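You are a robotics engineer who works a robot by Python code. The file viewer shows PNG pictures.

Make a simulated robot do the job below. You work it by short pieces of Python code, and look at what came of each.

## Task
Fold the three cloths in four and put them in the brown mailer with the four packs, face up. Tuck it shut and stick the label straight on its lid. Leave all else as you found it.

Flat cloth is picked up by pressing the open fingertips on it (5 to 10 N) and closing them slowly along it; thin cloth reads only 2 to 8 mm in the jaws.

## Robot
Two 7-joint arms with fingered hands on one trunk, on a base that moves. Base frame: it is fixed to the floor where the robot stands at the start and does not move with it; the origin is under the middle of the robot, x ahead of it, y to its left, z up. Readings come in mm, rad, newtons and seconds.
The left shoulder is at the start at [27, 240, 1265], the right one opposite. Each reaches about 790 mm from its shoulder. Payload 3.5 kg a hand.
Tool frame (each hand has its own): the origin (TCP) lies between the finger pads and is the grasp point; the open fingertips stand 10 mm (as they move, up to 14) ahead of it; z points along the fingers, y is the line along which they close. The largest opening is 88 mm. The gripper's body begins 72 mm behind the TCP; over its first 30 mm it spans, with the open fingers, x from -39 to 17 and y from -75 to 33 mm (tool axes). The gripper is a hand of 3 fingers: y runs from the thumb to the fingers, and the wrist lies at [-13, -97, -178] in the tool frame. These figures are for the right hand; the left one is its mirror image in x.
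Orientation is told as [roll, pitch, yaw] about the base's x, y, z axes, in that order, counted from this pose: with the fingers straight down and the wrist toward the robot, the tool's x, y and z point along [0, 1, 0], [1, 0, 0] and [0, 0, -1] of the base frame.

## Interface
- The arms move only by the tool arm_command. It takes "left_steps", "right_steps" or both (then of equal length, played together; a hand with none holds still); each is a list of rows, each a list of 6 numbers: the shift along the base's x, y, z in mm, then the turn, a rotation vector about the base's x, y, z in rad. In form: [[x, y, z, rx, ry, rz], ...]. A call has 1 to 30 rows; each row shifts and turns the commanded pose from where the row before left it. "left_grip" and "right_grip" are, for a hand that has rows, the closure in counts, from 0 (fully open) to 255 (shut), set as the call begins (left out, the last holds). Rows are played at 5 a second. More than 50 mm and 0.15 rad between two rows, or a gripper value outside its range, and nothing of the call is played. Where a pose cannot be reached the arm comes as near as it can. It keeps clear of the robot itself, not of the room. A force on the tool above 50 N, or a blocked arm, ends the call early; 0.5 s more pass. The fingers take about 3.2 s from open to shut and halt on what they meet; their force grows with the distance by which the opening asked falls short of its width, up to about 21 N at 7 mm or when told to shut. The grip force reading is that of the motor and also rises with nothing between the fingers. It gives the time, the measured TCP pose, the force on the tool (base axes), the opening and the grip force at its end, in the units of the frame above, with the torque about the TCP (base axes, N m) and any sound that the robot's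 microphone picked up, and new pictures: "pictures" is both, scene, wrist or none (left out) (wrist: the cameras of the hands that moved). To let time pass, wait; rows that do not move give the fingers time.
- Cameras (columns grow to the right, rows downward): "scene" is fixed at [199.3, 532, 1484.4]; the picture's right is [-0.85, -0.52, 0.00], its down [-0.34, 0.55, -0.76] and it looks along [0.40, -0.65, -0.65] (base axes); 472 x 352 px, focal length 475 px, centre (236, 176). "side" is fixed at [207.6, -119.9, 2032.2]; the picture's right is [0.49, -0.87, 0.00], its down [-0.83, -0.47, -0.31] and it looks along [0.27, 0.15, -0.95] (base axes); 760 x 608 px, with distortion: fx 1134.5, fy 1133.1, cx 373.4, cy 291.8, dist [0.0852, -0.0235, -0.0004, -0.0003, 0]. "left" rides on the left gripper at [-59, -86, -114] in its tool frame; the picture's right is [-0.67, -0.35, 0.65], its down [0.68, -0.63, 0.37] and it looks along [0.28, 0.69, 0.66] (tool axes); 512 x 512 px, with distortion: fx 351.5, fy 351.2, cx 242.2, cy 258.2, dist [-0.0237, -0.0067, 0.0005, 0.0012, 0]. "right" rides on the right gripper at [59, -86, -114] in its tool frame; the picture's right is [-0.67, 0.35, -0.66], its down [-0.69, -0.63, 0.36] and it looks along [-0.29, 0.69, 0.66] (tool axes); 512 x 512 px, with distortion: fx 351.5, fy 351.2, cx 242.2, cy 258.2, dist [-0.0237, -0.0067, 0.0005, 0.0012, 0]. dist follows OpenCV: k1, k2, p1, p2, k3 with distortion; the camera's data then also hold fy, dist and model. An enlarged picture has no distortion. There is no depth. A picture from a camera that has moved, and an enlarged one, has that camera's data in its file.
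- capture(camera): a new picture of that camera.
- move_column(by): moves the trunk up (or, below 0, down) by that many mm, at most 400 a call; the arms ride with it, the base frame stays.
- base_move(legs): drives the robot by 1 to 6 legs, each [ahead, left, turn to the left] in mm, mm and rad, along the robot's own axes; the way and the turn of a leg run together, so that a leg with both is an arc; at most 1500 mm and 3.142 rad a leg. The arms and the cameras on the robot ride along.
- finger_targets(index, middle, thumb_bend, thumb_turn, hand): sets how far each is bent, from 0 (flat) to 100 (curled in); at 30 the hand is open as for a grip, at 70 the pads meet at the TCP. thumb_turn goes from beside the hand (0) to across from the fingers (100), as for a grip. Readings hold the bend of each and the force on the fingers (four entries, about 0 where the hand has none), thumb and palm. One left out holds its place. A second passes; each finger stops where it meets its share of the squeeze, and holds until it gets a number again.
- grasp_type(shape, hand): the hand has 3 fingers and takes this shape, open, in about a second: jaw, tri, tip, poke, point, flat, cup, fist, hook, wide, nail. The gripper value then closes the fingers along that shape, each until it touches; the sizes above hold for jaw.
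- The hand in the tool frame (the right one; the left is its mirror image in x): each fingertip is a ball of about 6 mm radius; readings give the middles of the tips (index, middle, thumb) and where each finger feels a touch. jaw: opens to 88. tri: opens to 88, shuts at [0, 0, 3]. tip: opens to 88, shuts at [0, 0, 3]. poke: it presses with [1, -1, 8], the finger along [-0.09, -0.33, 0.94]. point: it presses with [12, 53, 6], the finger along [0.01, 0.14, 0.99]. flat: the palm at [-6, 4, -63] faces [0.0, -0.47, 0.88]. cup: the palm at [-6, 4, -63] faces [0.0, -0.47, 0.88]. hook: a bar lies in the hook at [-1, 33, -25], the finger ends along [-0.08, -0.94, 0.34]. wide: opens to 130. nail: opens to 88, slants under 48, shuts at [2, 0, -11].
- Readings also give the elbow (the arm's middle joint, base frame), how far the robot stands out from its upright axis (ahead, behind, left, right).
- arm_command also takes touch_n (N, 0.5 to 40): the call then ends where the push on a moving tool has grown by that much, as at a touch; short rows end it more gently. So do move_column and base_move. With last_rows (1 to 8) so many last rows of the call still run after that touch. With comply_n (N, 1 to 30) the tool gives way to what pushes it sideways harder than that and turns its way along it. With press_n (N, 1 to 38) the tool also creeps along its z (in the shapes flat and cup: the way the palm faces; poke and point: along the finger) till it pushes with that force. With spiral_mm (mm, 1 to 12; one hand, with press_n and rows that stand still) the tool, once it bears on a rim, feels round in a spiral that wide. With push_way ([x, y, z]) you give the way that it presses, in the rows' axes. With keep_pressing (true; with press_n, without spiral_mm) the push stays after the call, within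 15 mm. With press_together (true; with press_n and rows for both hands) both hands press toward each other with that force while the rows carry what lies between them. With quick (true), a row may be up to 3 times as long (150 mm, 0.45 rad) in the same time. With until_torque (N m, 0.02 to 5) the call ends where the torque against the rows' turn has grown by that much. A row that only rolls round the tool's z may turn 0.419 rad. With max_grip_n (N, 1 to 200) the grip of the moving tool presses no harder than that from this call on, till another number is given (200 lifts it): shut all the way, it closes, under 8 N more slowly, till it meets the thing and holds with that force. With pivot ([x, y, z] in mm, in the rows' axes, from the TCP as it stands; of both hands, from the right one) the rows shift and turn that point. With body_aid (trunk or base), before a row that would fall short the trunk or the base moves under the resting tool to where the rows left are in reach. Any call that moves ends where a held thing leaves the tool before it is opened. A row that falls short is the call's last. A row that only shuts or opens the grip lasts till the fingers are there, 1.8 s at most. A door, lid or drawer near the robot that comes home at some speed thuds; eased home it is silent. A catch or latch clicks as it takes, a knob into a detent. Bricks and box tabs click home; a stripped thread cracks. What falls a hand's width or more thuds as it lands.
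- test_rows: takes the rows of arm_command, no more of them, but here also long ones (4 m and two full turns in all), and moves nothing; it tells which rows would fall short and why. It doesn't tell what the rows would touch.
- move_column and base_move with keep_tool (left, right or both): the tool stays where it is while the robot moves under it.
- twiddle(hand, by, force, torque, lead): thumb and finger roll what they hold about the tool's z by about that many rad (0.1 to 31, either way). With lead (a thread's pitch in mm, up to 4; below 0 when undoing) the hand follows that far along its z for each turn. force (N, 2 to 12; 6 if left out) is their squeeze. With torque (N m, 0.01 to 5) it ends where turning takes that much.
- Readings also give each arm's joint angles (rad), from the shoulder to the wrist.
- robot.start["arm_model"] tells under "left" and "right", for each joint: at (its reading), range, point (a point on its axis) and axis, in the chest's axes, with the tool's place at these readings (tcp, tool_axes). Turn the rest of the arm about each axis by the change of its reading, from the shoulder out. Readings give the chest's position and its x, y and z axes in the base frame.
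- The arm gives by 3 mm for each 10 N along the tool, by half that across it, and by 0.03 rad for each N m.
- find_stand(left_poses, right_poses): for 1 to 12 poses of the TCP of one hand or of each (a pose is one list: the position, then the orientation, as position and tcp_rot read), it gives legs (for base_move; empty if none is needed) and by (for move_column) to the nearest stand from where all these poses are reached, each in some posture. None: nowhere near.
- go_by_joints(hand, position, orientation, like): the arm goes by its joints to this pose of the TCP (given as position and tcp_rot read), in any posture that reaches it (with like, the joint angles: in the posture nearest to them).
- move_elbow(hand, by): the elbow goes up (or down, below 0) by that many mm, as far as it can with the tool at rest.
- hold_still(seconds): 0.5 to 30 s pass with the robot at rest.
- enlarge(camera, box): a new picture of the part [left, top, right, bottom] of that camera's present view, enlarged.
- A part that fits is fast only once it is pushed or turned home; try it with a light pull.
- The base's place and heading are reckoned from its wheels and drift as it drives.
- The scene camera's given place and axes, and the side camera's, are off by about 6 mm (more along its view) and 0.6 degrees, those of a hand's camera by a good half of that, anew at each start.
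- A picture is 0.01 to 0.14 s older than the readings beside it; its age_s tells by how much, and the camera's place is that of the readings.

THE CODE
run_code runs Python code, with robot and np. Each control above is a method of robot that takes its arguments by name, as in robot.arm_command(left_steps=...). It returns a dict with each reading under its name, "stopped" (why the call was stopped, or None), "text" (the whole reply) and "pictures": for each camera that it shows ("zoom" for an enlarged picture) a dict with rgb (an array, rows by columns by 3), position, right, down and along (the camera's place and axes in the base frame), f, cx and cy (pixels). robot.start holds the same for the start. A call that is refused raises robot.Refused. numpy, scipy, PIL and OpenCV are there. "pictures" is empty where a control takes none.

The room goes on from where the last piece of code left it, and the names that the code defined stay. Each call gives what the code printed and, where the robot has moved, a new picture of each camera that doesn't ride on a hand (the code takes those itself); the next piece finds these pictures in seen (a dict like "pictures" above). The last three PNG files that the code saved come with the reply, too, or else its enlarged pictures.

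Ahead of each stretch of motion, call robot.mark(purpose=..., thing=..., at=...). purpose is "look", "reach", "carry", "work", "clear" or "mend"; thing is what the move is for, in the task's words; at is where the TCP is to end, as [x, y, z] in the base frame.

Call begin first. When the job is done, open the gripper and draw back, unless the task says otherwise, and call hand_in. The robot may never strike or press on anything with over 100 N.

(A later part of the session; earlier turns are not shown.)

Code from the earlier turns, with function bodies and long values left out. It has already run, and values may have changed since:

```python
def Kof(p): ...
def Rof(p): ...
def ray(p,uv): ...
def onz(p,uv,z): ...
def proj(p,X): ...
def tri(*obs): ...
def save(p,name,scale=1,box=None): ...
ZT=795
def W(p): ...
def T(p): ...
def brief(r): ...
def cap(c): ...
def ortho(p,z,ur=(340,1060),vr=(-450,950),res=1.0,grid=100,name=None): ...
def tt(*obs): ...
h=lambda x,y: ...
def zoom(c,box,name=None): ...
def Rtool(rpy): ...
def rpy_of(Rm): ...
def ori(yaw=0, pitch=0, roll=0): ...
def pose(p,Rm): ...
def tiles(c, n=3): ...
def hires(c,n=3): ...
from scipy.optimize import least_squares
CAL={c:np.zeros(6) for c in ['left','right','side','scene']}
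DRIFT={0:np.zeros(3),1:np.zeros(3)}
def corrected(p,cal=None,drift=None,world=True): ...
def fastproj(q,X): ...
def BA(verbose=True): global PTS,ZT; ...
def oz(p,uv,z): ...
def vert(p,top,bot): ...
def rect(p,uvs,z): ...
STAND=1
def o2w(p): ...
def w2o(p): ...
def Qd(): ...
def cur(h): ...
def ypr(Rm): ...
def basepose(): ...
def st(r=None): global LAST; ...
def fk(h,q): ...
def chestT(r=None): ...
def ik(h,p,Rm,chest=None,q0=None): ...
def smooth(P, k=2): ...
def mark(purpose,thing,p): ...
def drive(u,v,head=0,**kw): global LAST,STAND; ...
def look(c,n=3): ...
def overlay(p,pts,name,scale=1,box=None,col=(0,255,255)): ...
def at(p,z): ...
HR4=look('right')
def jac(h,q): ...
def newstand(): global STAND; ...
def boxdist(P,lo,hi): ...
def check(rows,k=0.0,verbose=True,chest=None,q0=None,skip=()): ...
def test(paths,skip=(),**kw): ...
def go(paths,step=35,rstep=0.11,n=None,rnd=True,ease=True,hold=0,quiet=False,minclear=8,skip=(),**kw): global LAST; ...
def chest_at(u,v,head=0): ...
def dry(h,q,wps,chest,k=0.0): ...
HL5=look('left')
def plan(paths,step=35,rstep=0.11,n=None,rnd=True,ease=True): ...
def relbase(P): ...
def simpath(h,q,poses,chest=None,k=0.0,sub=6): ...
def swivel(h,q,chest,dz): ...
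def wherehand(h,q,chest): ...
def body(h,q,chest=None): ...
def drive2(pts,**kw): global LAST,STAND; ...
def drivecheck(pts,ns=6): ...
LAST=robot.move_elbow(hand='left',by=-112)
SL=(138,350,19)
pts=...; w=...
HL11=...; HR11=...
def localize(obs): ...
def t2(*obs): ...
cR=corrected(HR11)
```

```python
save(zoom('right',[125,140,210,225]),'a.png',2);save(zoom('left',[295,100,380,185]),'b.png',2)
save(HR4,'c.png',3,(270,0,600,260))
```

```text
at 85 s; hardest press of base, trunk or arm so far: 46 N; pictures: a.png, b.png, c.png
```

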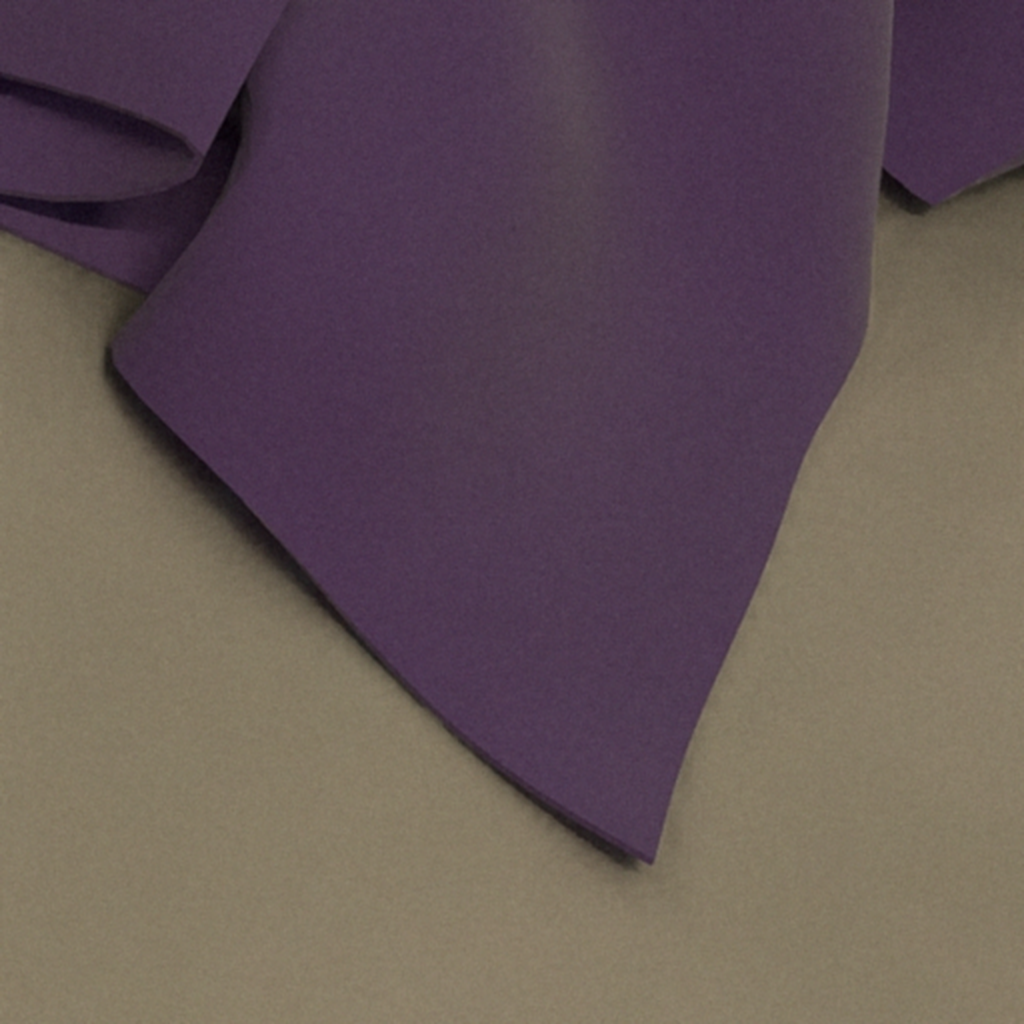

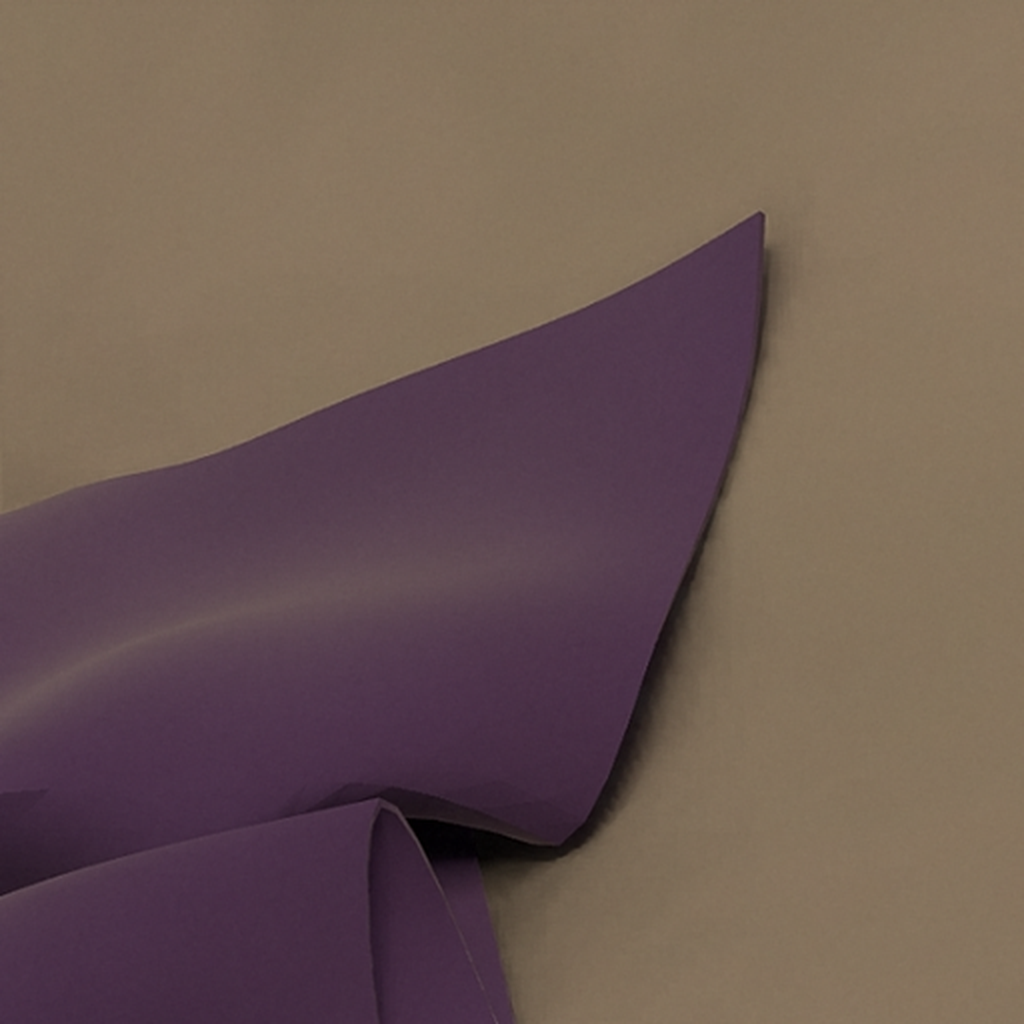

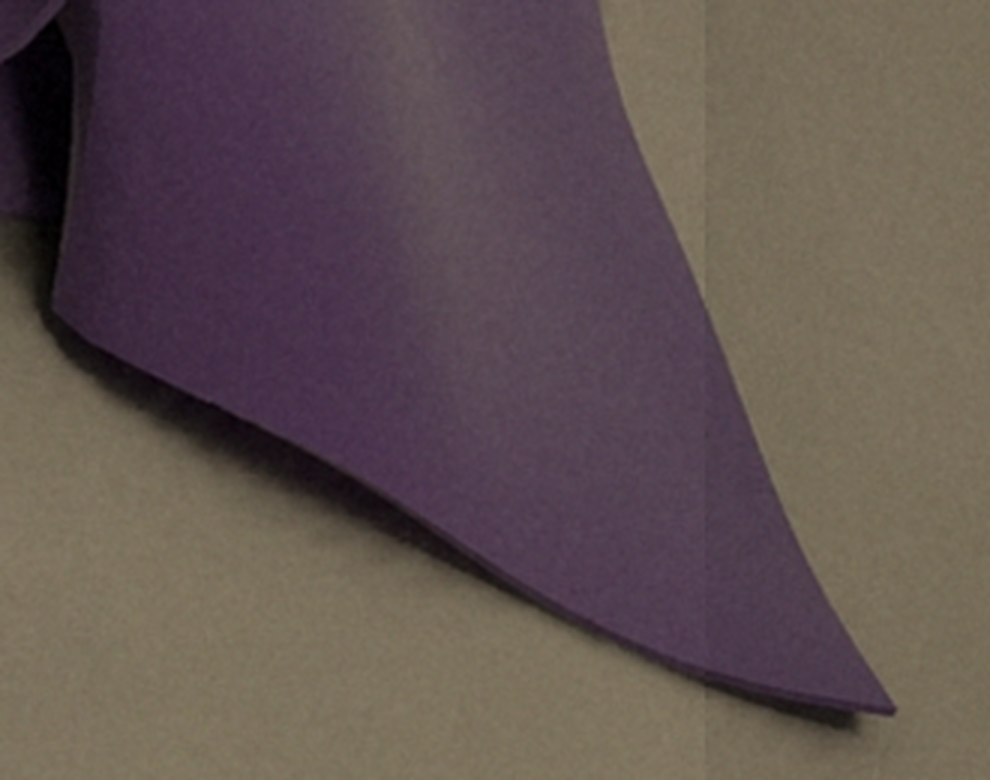

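```python
def dirv(a): return np.array([np.cos(np.radians(a)),np.sin(np.radians(a)),0])
P1=np.array([766.2,508.6,ZT])
g=P1+30*dirv(44)+16*dirv(134)
mark('reach','purple cloth corner',at(g,ZT+10))
pth={'right':[(at(g,880),ori(44)),(at(g,ZT+24),None)]}
test(pth,step=30)
go(pth,step=30,right_grip=142,max_grip_n=200)
print(LAST['right_fingertips'])
save(look('right',1),'a.png',2);save(look('left',1),'b.png',2)
```

```text
10 rows: every row is in reach
  chk right {'disp': (31, 'upper')} elbow end [525.4 250.2 988.2] err 0.1 limits {}
t 87.6 stopped None base [140.3 351.3  18.7] chest [ 155.9  360.1 1144.9] bow 8.4 out [720.0, 250.0, 320.0, 300.0] trunk [-222.0, 233.0]
  left [562.2 637.6 944.7] ypr [-1.3 -0.   0.1] F [-0.8  0.7  0. ] w 58.7 gf 0.2 ff [0.1, 0.0, 0.1, 0.1, 0.0, 0.0] elb [287.2 679.4 899. ] q [0.69, 0.16, -0.09, 2.1, 1.27, -2.5, 1.1]
  right [775.4 541.  829.5] ypr [44.   0.2  0. ] F [-0.4  0.9  0. ] w 38.9 gf 0.1 ff [0.1, 0.0, 0.1, 0.0, 0.1, 0.1] elb [522.6 246.7 987. ] q [1.09, 0.19, -0.47, 0.98, 0.85, -1.28, 0.52]
  >> right joints allow a turn about the tool's z of: [1.047, -0.698] | hardest press of base, trunk or arm so far: 46 N
[[5.3, 26.3, 2.8], [-8.5, 26.1, 2.6], [0.0, -25.8, 1.8]]
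at 88 s; hardest press of base, trunk or arm so far: 46 N; pictures: scene, side, a.png, b.png
```

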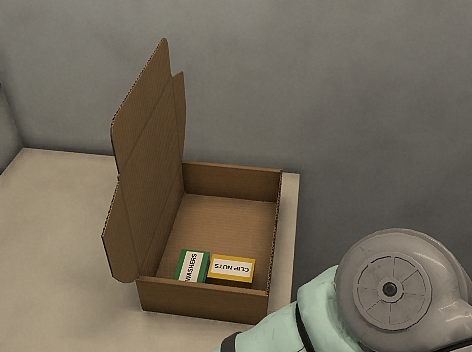

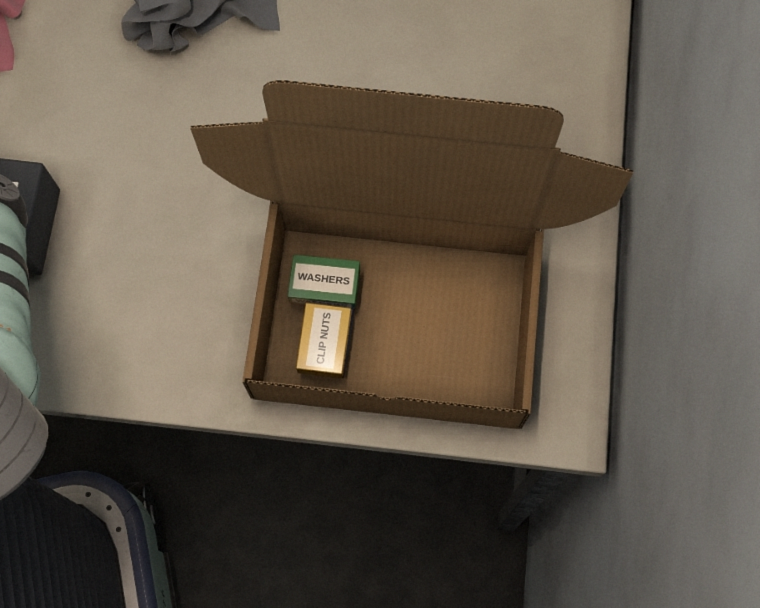

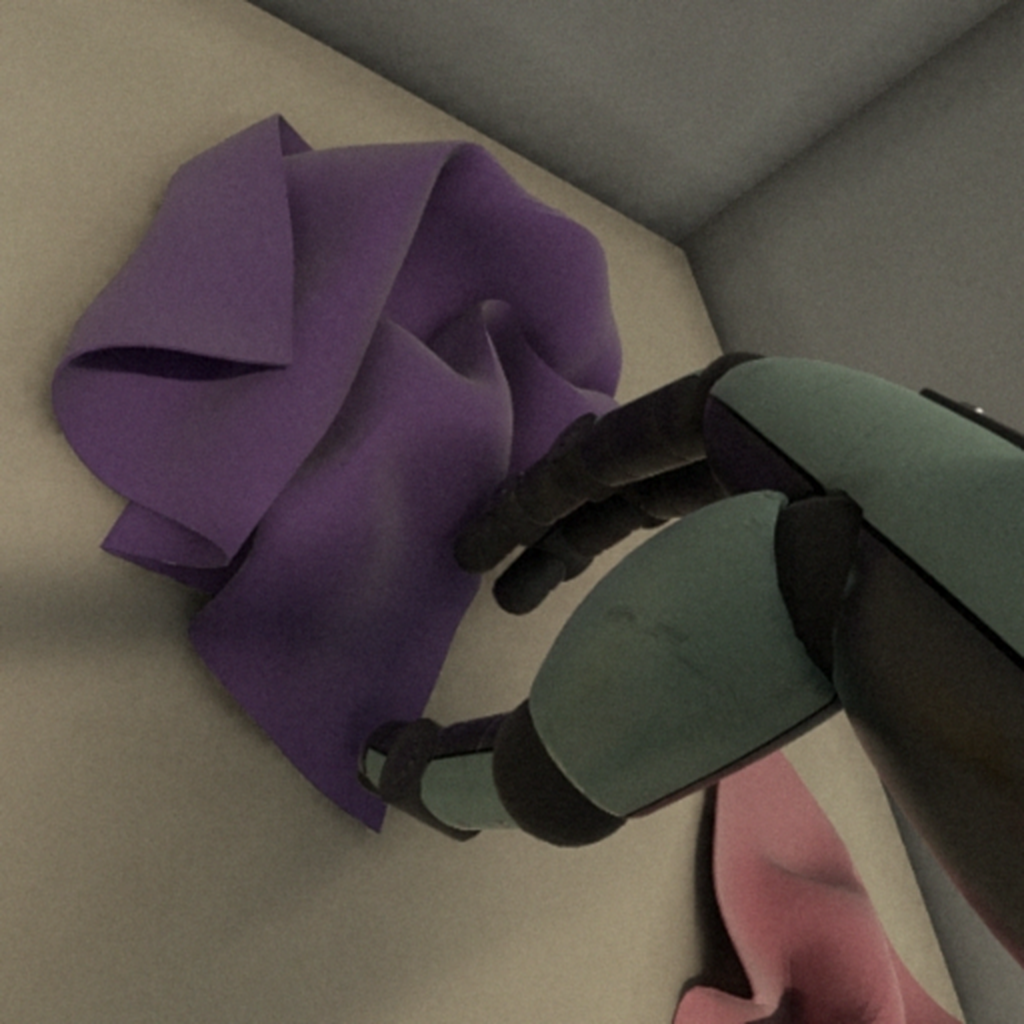

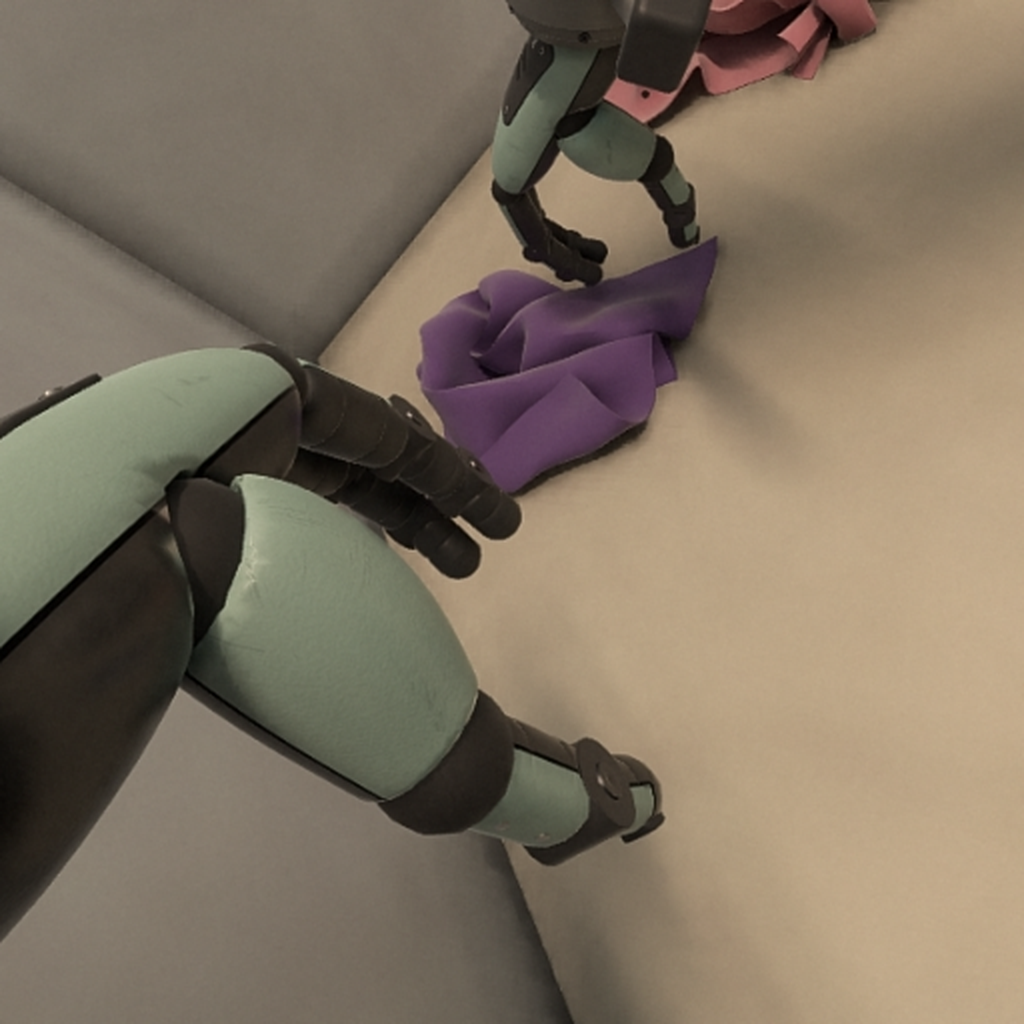

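```python
def press(hands,f=6,rows=4,**kw):
    global LAST
    LAST=robot.arm_command(**{h+'_steps':[[0]*6]*rows for h in hands},press_n=f,**kw);st()
p,_=cur('right')
go({'right':[(at(p,ZT+13)+1.5*dirv(134),None)]},n=2,quiet=True)
press(['right'],6,3)
print(LAST['right_fingertips'])
save(look('right',1),'a.png',1.5)
press(['right'],6,9,right_grip=255)
print(LAST['right_fingertips'])
save(look('right',1),'b.png',2);save(zoom('left',[230,40,400,210]),'c.png',2)
```

```text
t 89.4 stopped None base [140.3 351.3  18.7] chest [ 156.   360.1 1144.9] bow 8.4 out [720.0, 250.0, 320.0, 300.0] trunk [-222.0, 233.0]
  left [562.2 637.6 944.7] ypr [-1.3 -0.1  0.1] F [-0.9  0.7  0. ] w 58.7 gf 0.1 ff [0.0, 0.0, 0.0, 0.1, 0.1, 0.1] elb [287.2 679.4 899. ] q [0.69, 0.16, -0.09, 2.1, 1.27, -2.5, 1.1]
  right [774.7 542.  810.7] ypr [44.   0.2  0. ] F [ 0.8 -0.8  1.1] w 38.9 gf 0.1 ff [0.0, 0.1, 0.1, 0.0, 0.0, 0.1] elb [519.3 249.2 983. ] q [1.08, 0.17, -0.48, 0.94, 0.83, -1.22, 0.49]
  >> right joints allow a turn about the tool's z of: [1.047, -0.698] | hardest press of base, trunk or arm so far: 46 N
[[4.1, 26.0, 3.2], [-8.5, 26.1, 2.6], [0.0, -25.8, 1.8]]
t 93.3 stopped None base [140.3 351.3  18.7] chest [ 154.5  359.6 1144.9] bow 8.4 out [700.0, 250.0, 320.0, 300.0] trunk [-222.0, 233.0]
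  left [561.6 637.4 945.1] ypr [-1.3 -0.   0.1] F [-0.3  0.9  0. ] w 58.7 gf 0.0 ff [0.0, 0.1, 0.0, 0.0, 0.0, 0.0] elb [287.2 679.4 900. ] q [0.69, 0.16, -0.09, 2.1, 1.27, -2.49, 1.1]
  right [774.7 542.5 810.7] ypr [44.   0.2  0. ] F [-0.9 -1.3  6.1] w 0.0 gf 20.7 ff [0.1, 0.1, 0.0, 0.0, 0.0, 0.0] elb [519.7 250.1 985. ] q [1.09, 0.17, -0.48, 0.92, 0.83, -1.21, 0.48]
  >> right joints allow a turn about the tool's z of: [1.047, -0.524] | hardest press of base, trunk or arm so far: 46 N
[[5.0, 0.6, 3.6], [-9.0, 0.1, 4.2], [-0.8, -7.8, 2.8]]
at 93 s; hardest press of base, trunk or arm so far: 46 N; pictures: scene, side, a.png, b.png, c.png
```

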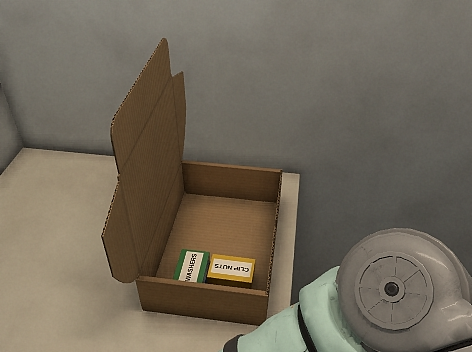

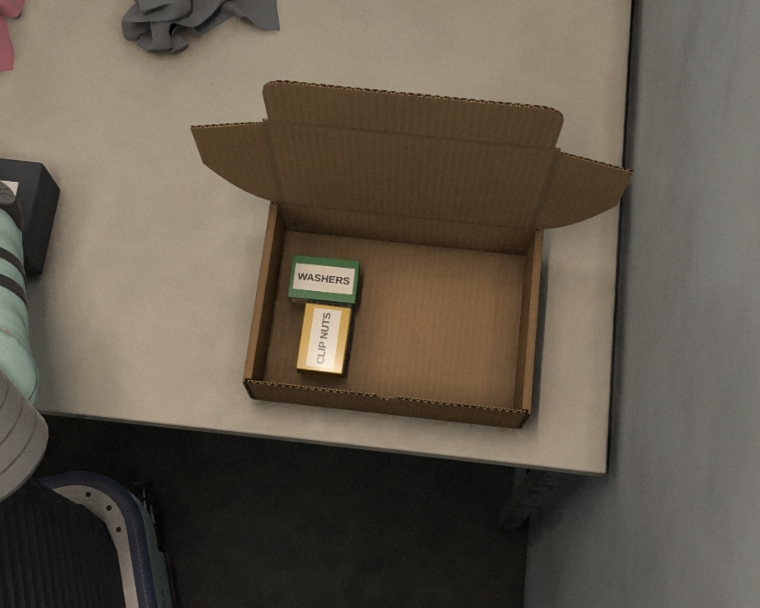

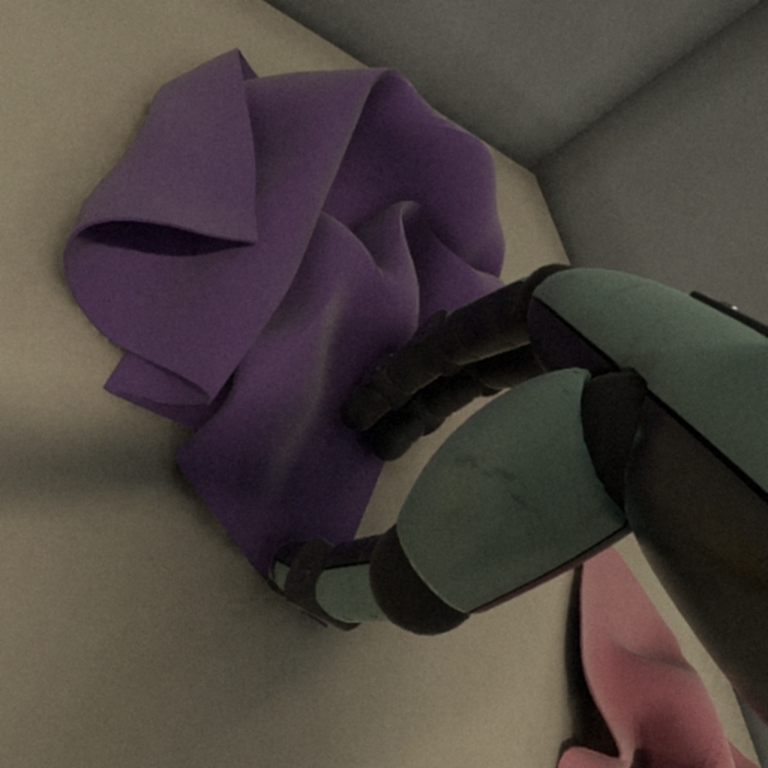

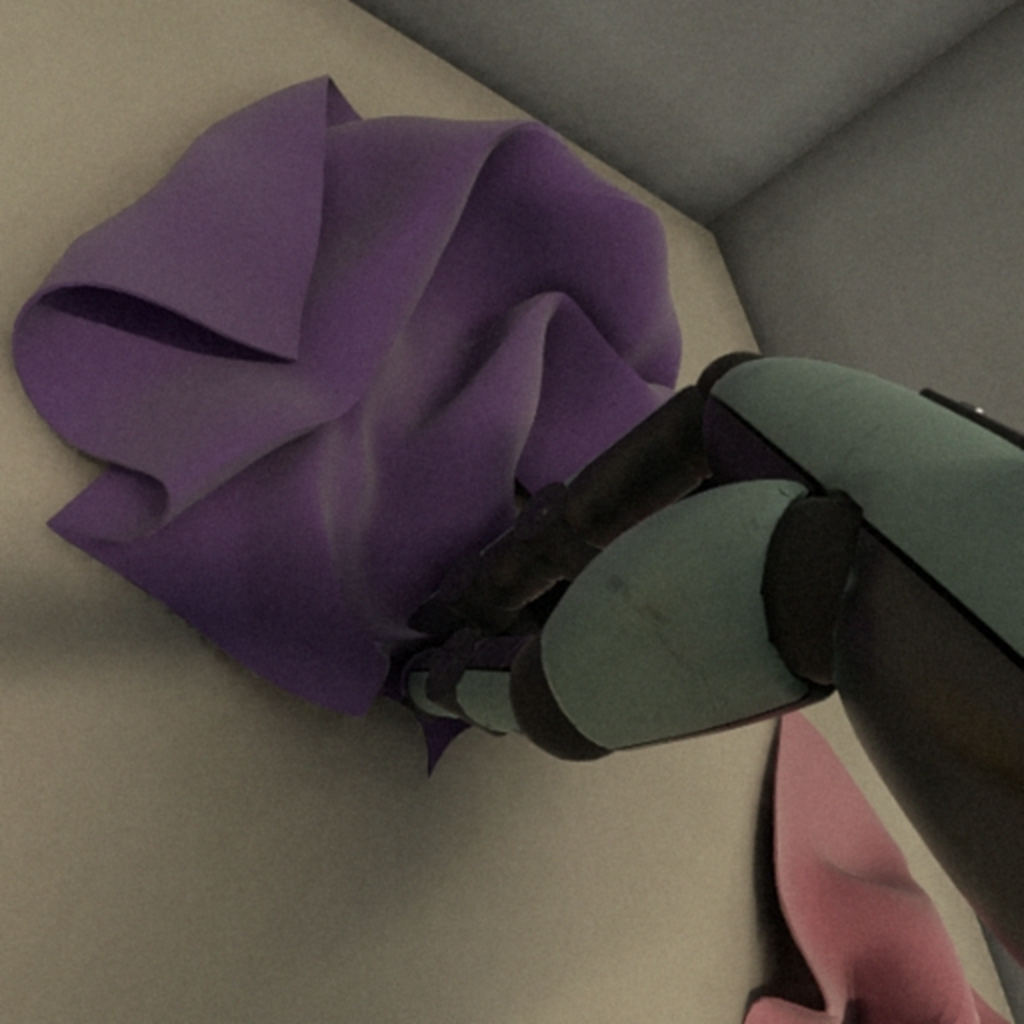

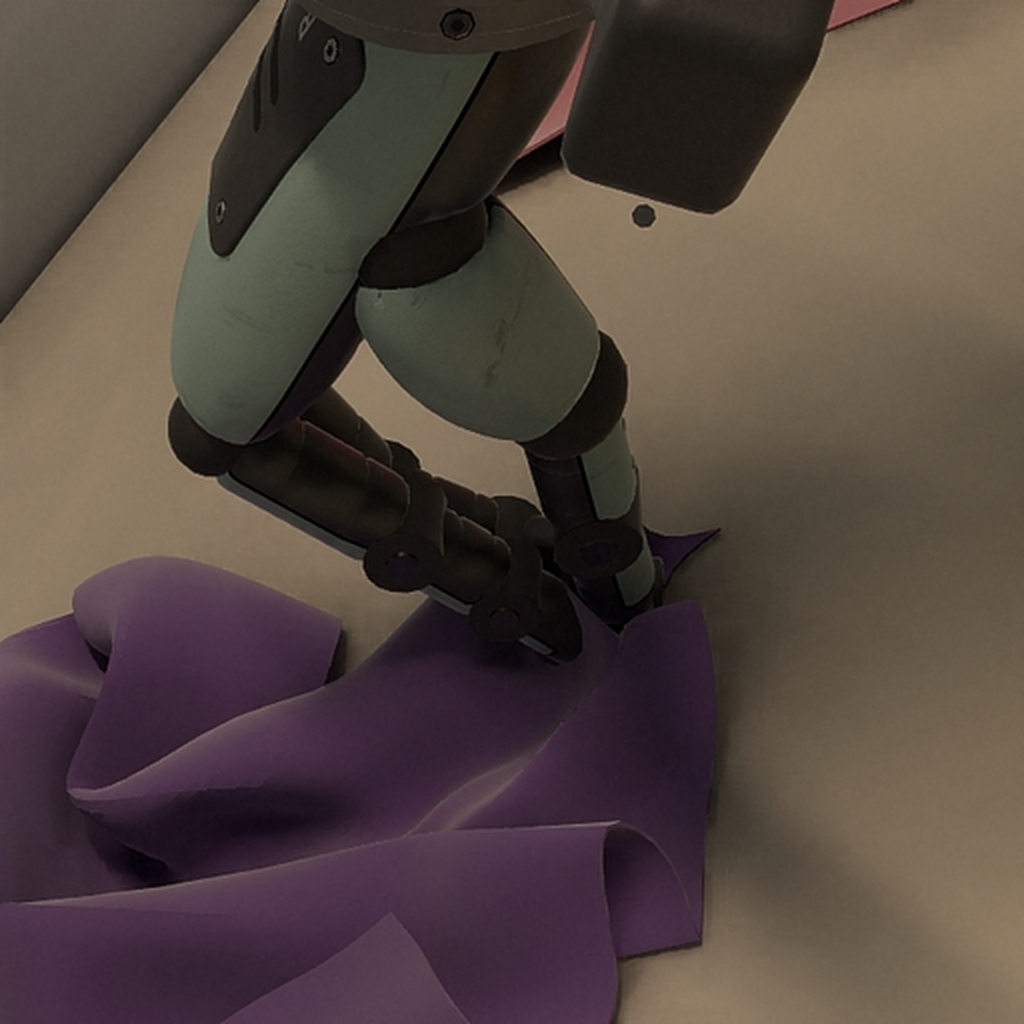

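```python
mark('work','purple cloth',[745,470,850])
p,_=cur('right')
go({'right':[(p+[0,0,25],None),([750,480,850],ori(25))]},step=18)
HL12=look('left');HR12=look('right');save(HL12,'a.png',1.4,(500,0,1400,900));save(HR12,'b.png',1,(0,0,1200,1300))
```

```text
t 95.1 stopped None base [140.3 351.3  18.7] chest [ 155.9  359.8 1144.6] bow 8.5 out [660.0, 250.0, 320.0, 330.0] trunk [-222.0, 233.0]
  left [562.2 637.3 944.8] ypr [-1.3 -0.1  0.1] F [-0.4  0.8 -0.1] w 58.7 gf 0.0 ff [0.2, 0.0, 0.1, 0.0, 0.0, 0.0] elb [287.2 679.4 899. ] q [0.69, 0.16, -0.09, 2.1, 1.27, -2.5, 1.1]
  right [750.  479.3 846.6] ypr [24.8  0.1  0.1] F [ 1.7  0.1 -1.4] w 0.0 gf 21.0 ff [0.0, 0.0, 0.0, 0.0, 0.1, 0.0] elb [504.3 201.2 945. ] q [0.9, 0.26, -0.43, 1.41, 0.74, -1.66, 1.04]
  >> right joints allow a turn about the tool's z of: [1.396, -1.571] | hardest press of base, trunk or arm so far: 46 N
at 95 s; hardest press of base, trunk or arm so far: 46 N; pictures: scene, side, a.png, b.png
```

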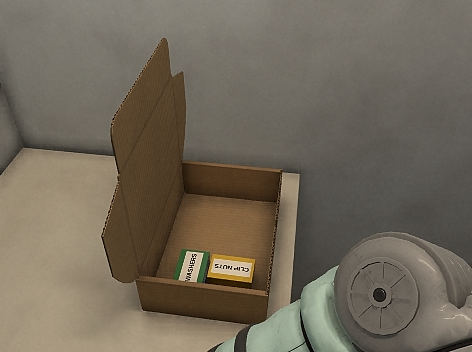

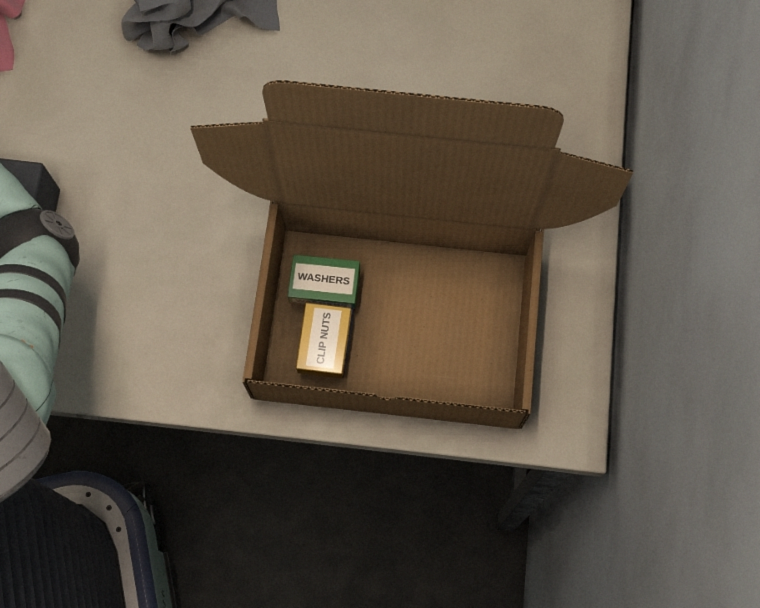

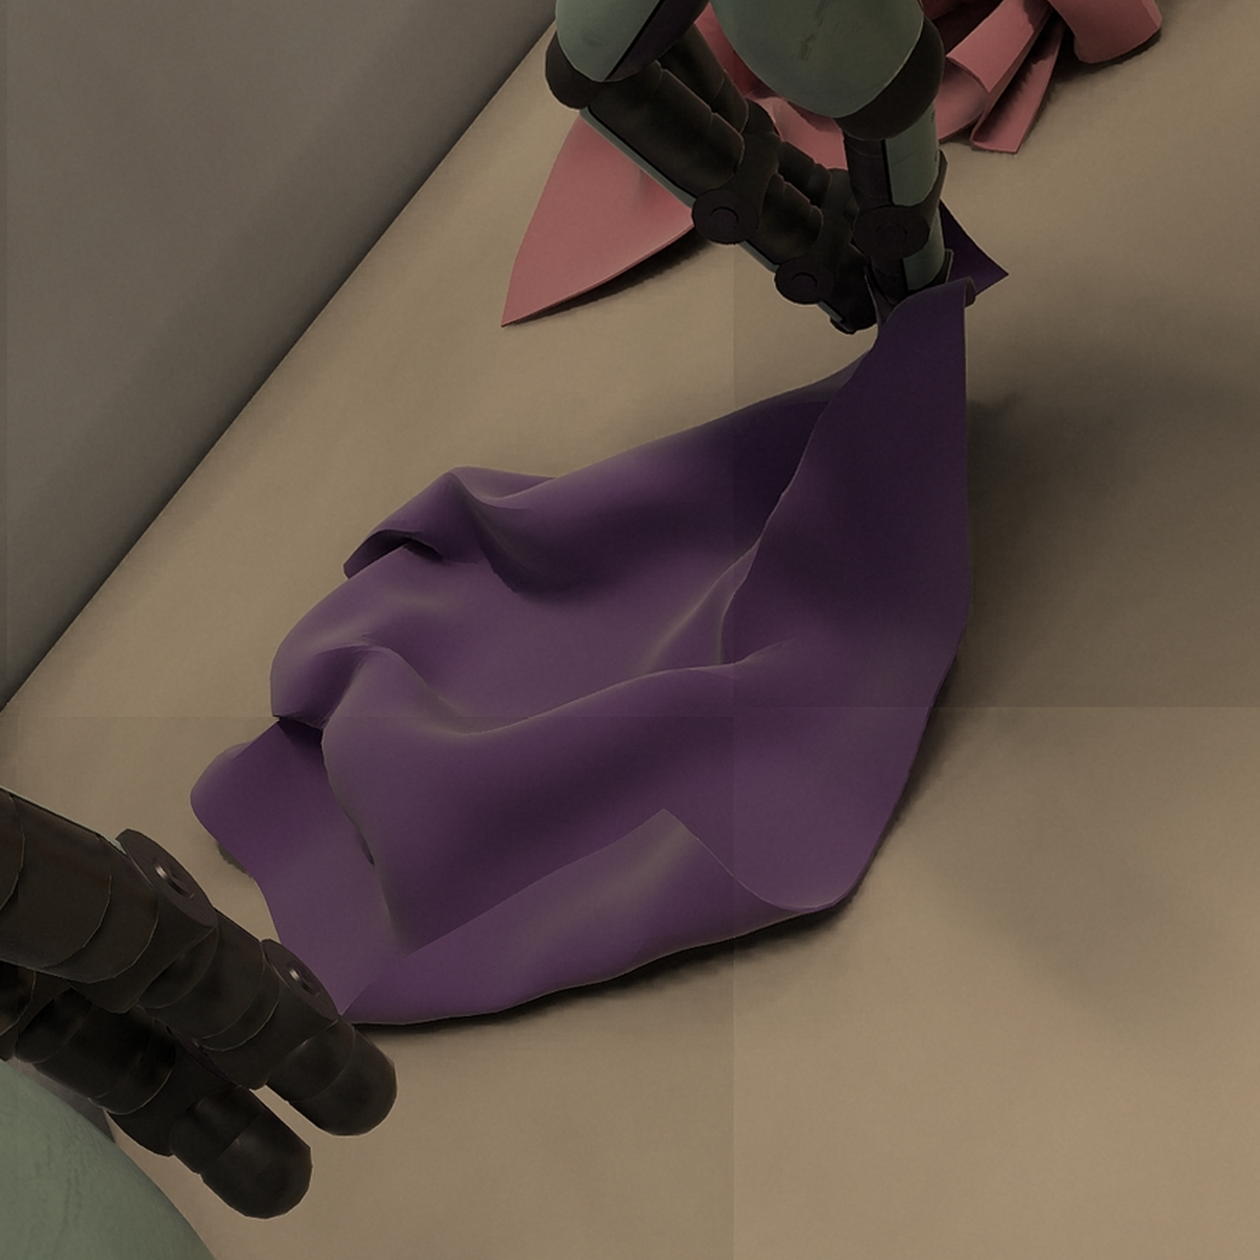

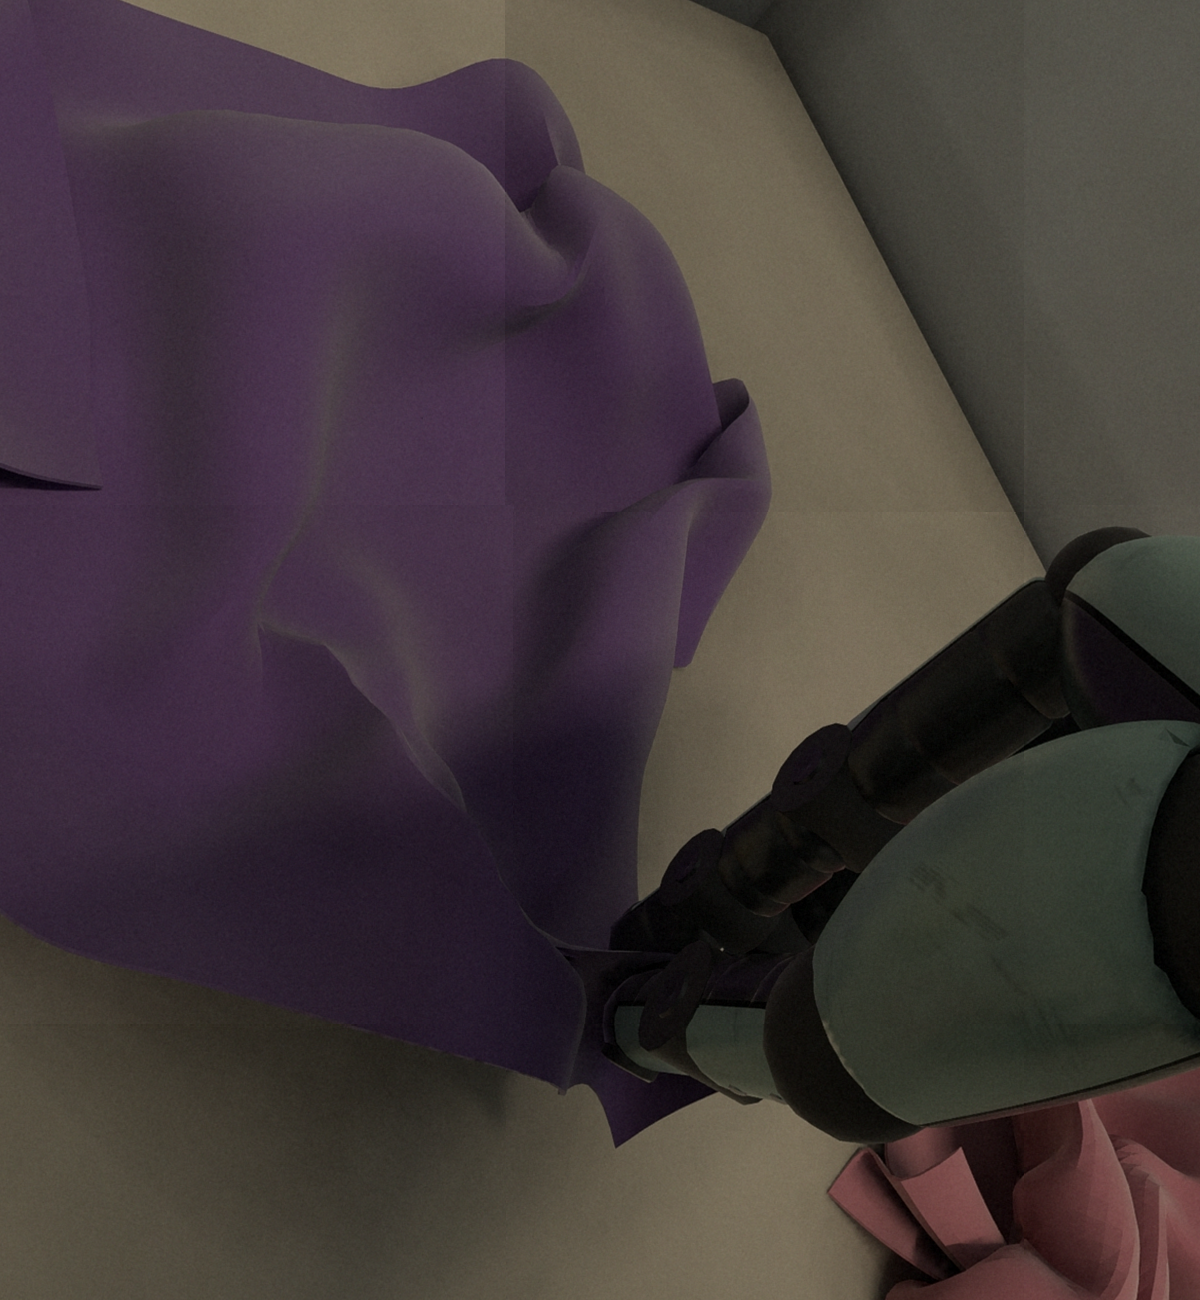

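```python
c14=lambda x,y:(500+x/1.4,y/1.4)
cL=corrected(HL12);cR=corrected(HR12)
P2=t2((HL12,c14(665,809)),(HR12,(101,488)))
tip=t2((HL12,c14(1009,275)),(HR12,(617,1147)));e1=t2((HL12,c14(973,283)),(HR12,(563,1092)))
for xy,z in [((965,630),803),((900,790),803),((835,905),806),((790,908),813),((730,875),818),((345,1012),810),((500,1010),806),((700,945),806),((192,795),812),((345,572),806)]: print(xy,oz(cL,c14(*xy),z))
ortho(cL,808,ur=(620,950),vr=(440,770),res=0.33,grid=20,name='a.png');
save(zoom('left',[260,150,390,280]),'b.png',2)
```

```text
[728.4 582.7 806. ] [0.3, 0.3]
[740.8 461.  829. ] [0.4, 0.4]
[724.  475.4 848.9] [0.3, 0.3]
(965, 630) [704.9 516.2 803. ]
(900, 790) [686.7 548.8 803. ]
(835, 905) [674.8 574.2 806. ]
(790, 908) [676.8 580.7 813. ]
(730, 875) [690. 584. 818.]
(345, 1012) [757.4 673.8 810. ]
(500, 1010) [721.9 642.1 806. ]
(700, 945) [692.5 598.7 806. ]
(192, 795) [878.9 677.  812. ]
(345, 572) [904.6 595.7 806. ]
at 95 s; hardest press of base, trunk or arm so far: 46 N; pictures: a.png, b.png
```

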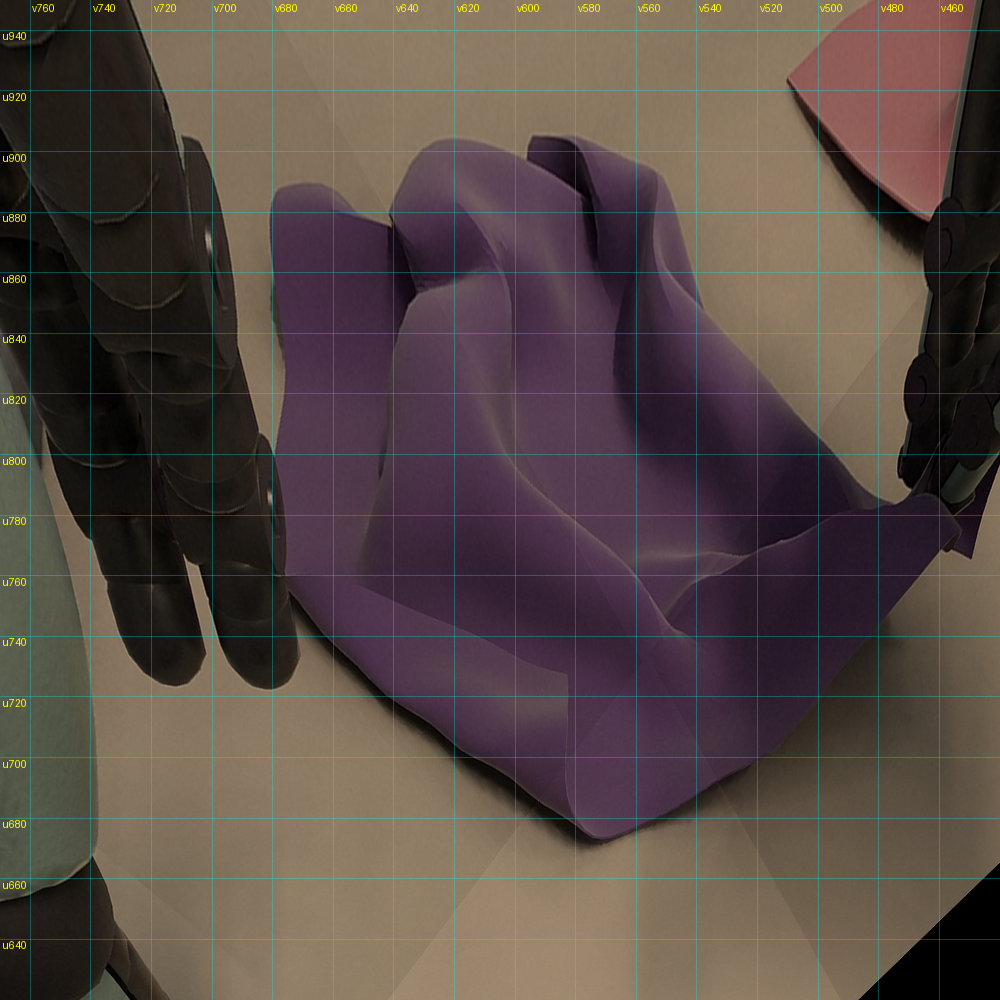

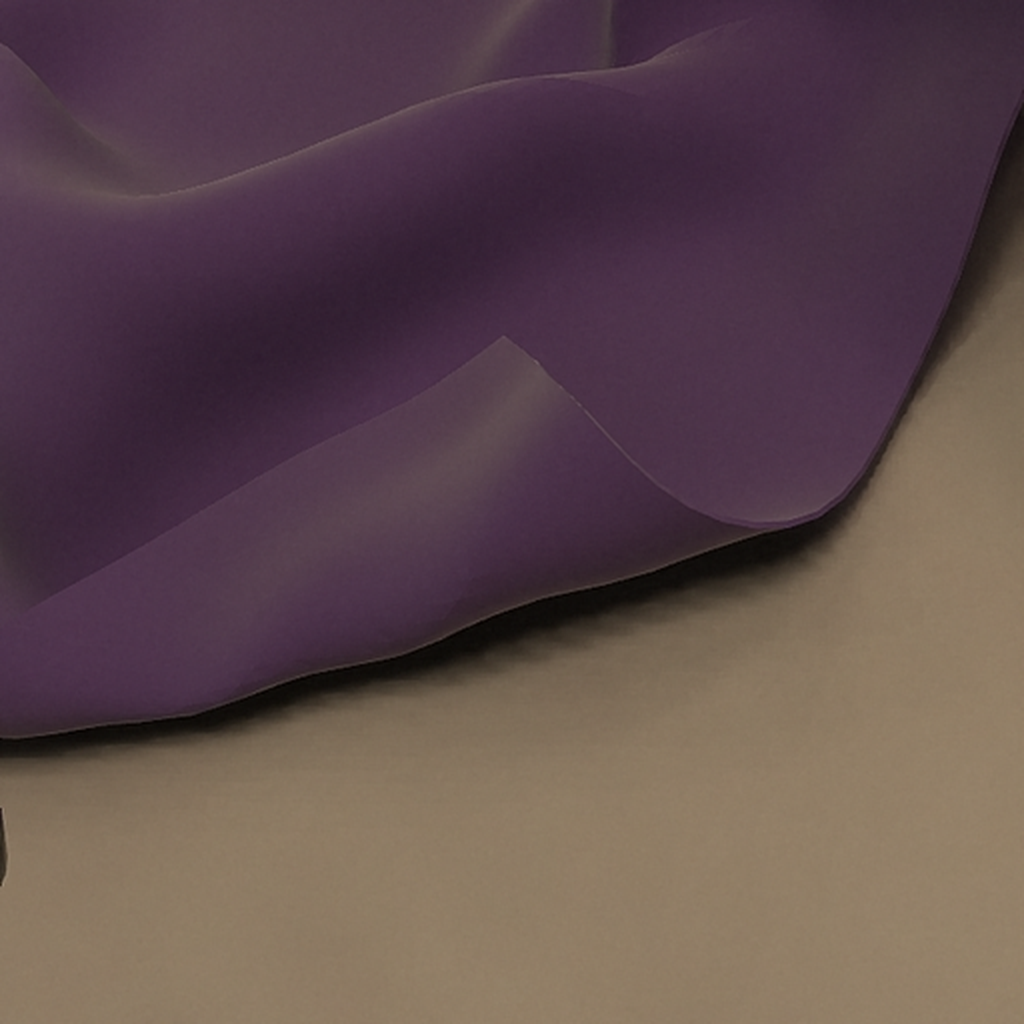

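```python
ZC=810.7   # TCP height with the tips pressed on the table
def safe(paths,**kw):
    test(paths,**{k:v for k,v in kw.items() if k in('step','rstep','n','skip')})
yawL=-50
g2=P2-29*dirv(yawL)+2*dirv(yawL-90)
print(g2, g2+20*dirv(yawL), g2-20*dirv(yawL))
mark('reach','purple cloth, second corner',at(g2,ZC))
pth={'left':[(at(g2,880),ori(yawL)),(at(g2,ZC+20),None)]}
test(pth,step=30)
```

```text
[708.2 603.6 806. ] [721.1 588.3 806. ] [695.4 619.  806. ]
11 rows: every row is in reach
  chk left {'wallL': (25, 'upper')} elbow end [370.9 670.4 974. ] err 0.0 limits {}
at 95 s; hardest press of base, trunk or arm so far: 46 N; pictures: scene, side
```

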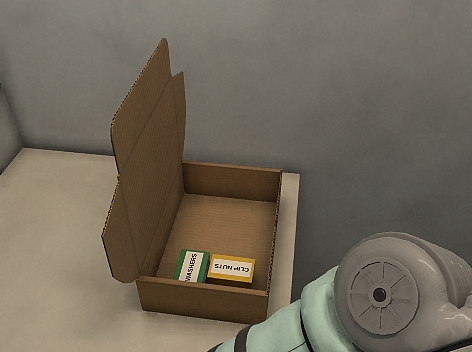

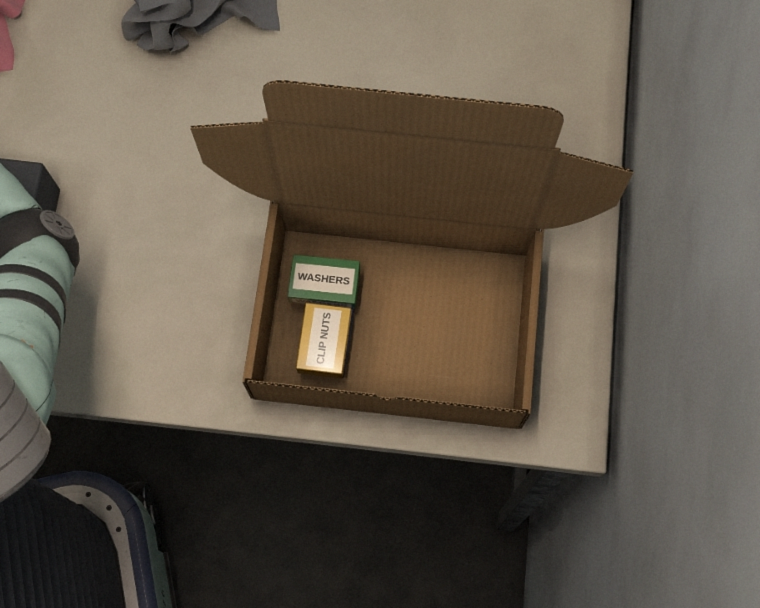

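```python
fp=P2+14*dirv(130)
oL=ori(-35,-4)
off=T(oL@np.array([2,35.5,0]))
g2=fp-off
mark('work','purple cloth, folded-over corner',at(g2+78*dirv(145),ZC))
go({'left':[(at(g2,875),oL),(at(g2,ZC+12),None)]},step=30)
press(['left'],3,3)
save(look('left',1),'a.png',2)
```

```text
t 98.0 stopped None base [140.3 351.3  18.7] chest [ 156.4  359.9 1144.7] bow 8.5 out [660.0, 250.0, 320.0, 330.0] trunk [-222.0, 233.0]
  left [688.7 612.7 823.5] ypr [-34.9  -3.7   0. ] F [0.6 0.2 0.1] w 59.1 gf 0.0 ff [0.1, 0.0, 0.0, 0.0, 0.0, 0.0] elb [342.1 690.8 950. ] q [0.93, 0.22, -0.26, 1.21, 1.18, -1.62, 0.0]
  right [750.2 479.5 847.1] ypr [25.   0.1  0.1] F [ 0.7 -0.4 -0.8] w 0.0 gf 21.2 ff [0.0, 0.0, 0.0, 0.0, 0.0, 0.0] elb [504.3 201.2 945. ] q [0.9, 0.26, -0.43, 1.41, 0.74, -1.66, 1.04]
  >> left joints allow a turn about the tool's z of: [0.698, -1.222] | hardest press of base, trunk or arm so far: 46 N
t 99.0 stopped None base [140.3 351.3  18.7] chest [ 156.4  359.9 1144.6] bow 8.5 out [660.0, 250.0, 320.0, 330.0] trunk [-222.0, 233.0]
  left [688.5 613.5 819.9] ypr [-34.9  -3.8   0. ] F [ 0.5 -0.   0.3] w 59.1 gf 0.1 ff [0.2, 0.0, 0.0, 0.0, 0.0, 0.0] elb [341.2 691.2 950. ] q [0.92, 0.22, -0.26, 1.2, 1.18, -1.61, -0.01]
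  right [750.2 479.5 847.1] ypr [25.   0.1  0.1] F [ 0.5 -0.4 -0.5] w 0.0 gf 21.1 ff [0.0, 0.1, 0.0, 0.0, 0.0, 0.1] elb [504.3 201.2 945. ] q [0.9, 0.26, -0.43, 1.41, 0.74, -1.66, 1.04]
  >> left joints allow a turn about the tool's z of: [0.698, -1.222] | hardest press of base, trunk or arm so far: 46 N
at 99 s; hardest press of base, trunk or arm so far: 46 N; pictures: scene, side, a.png
```

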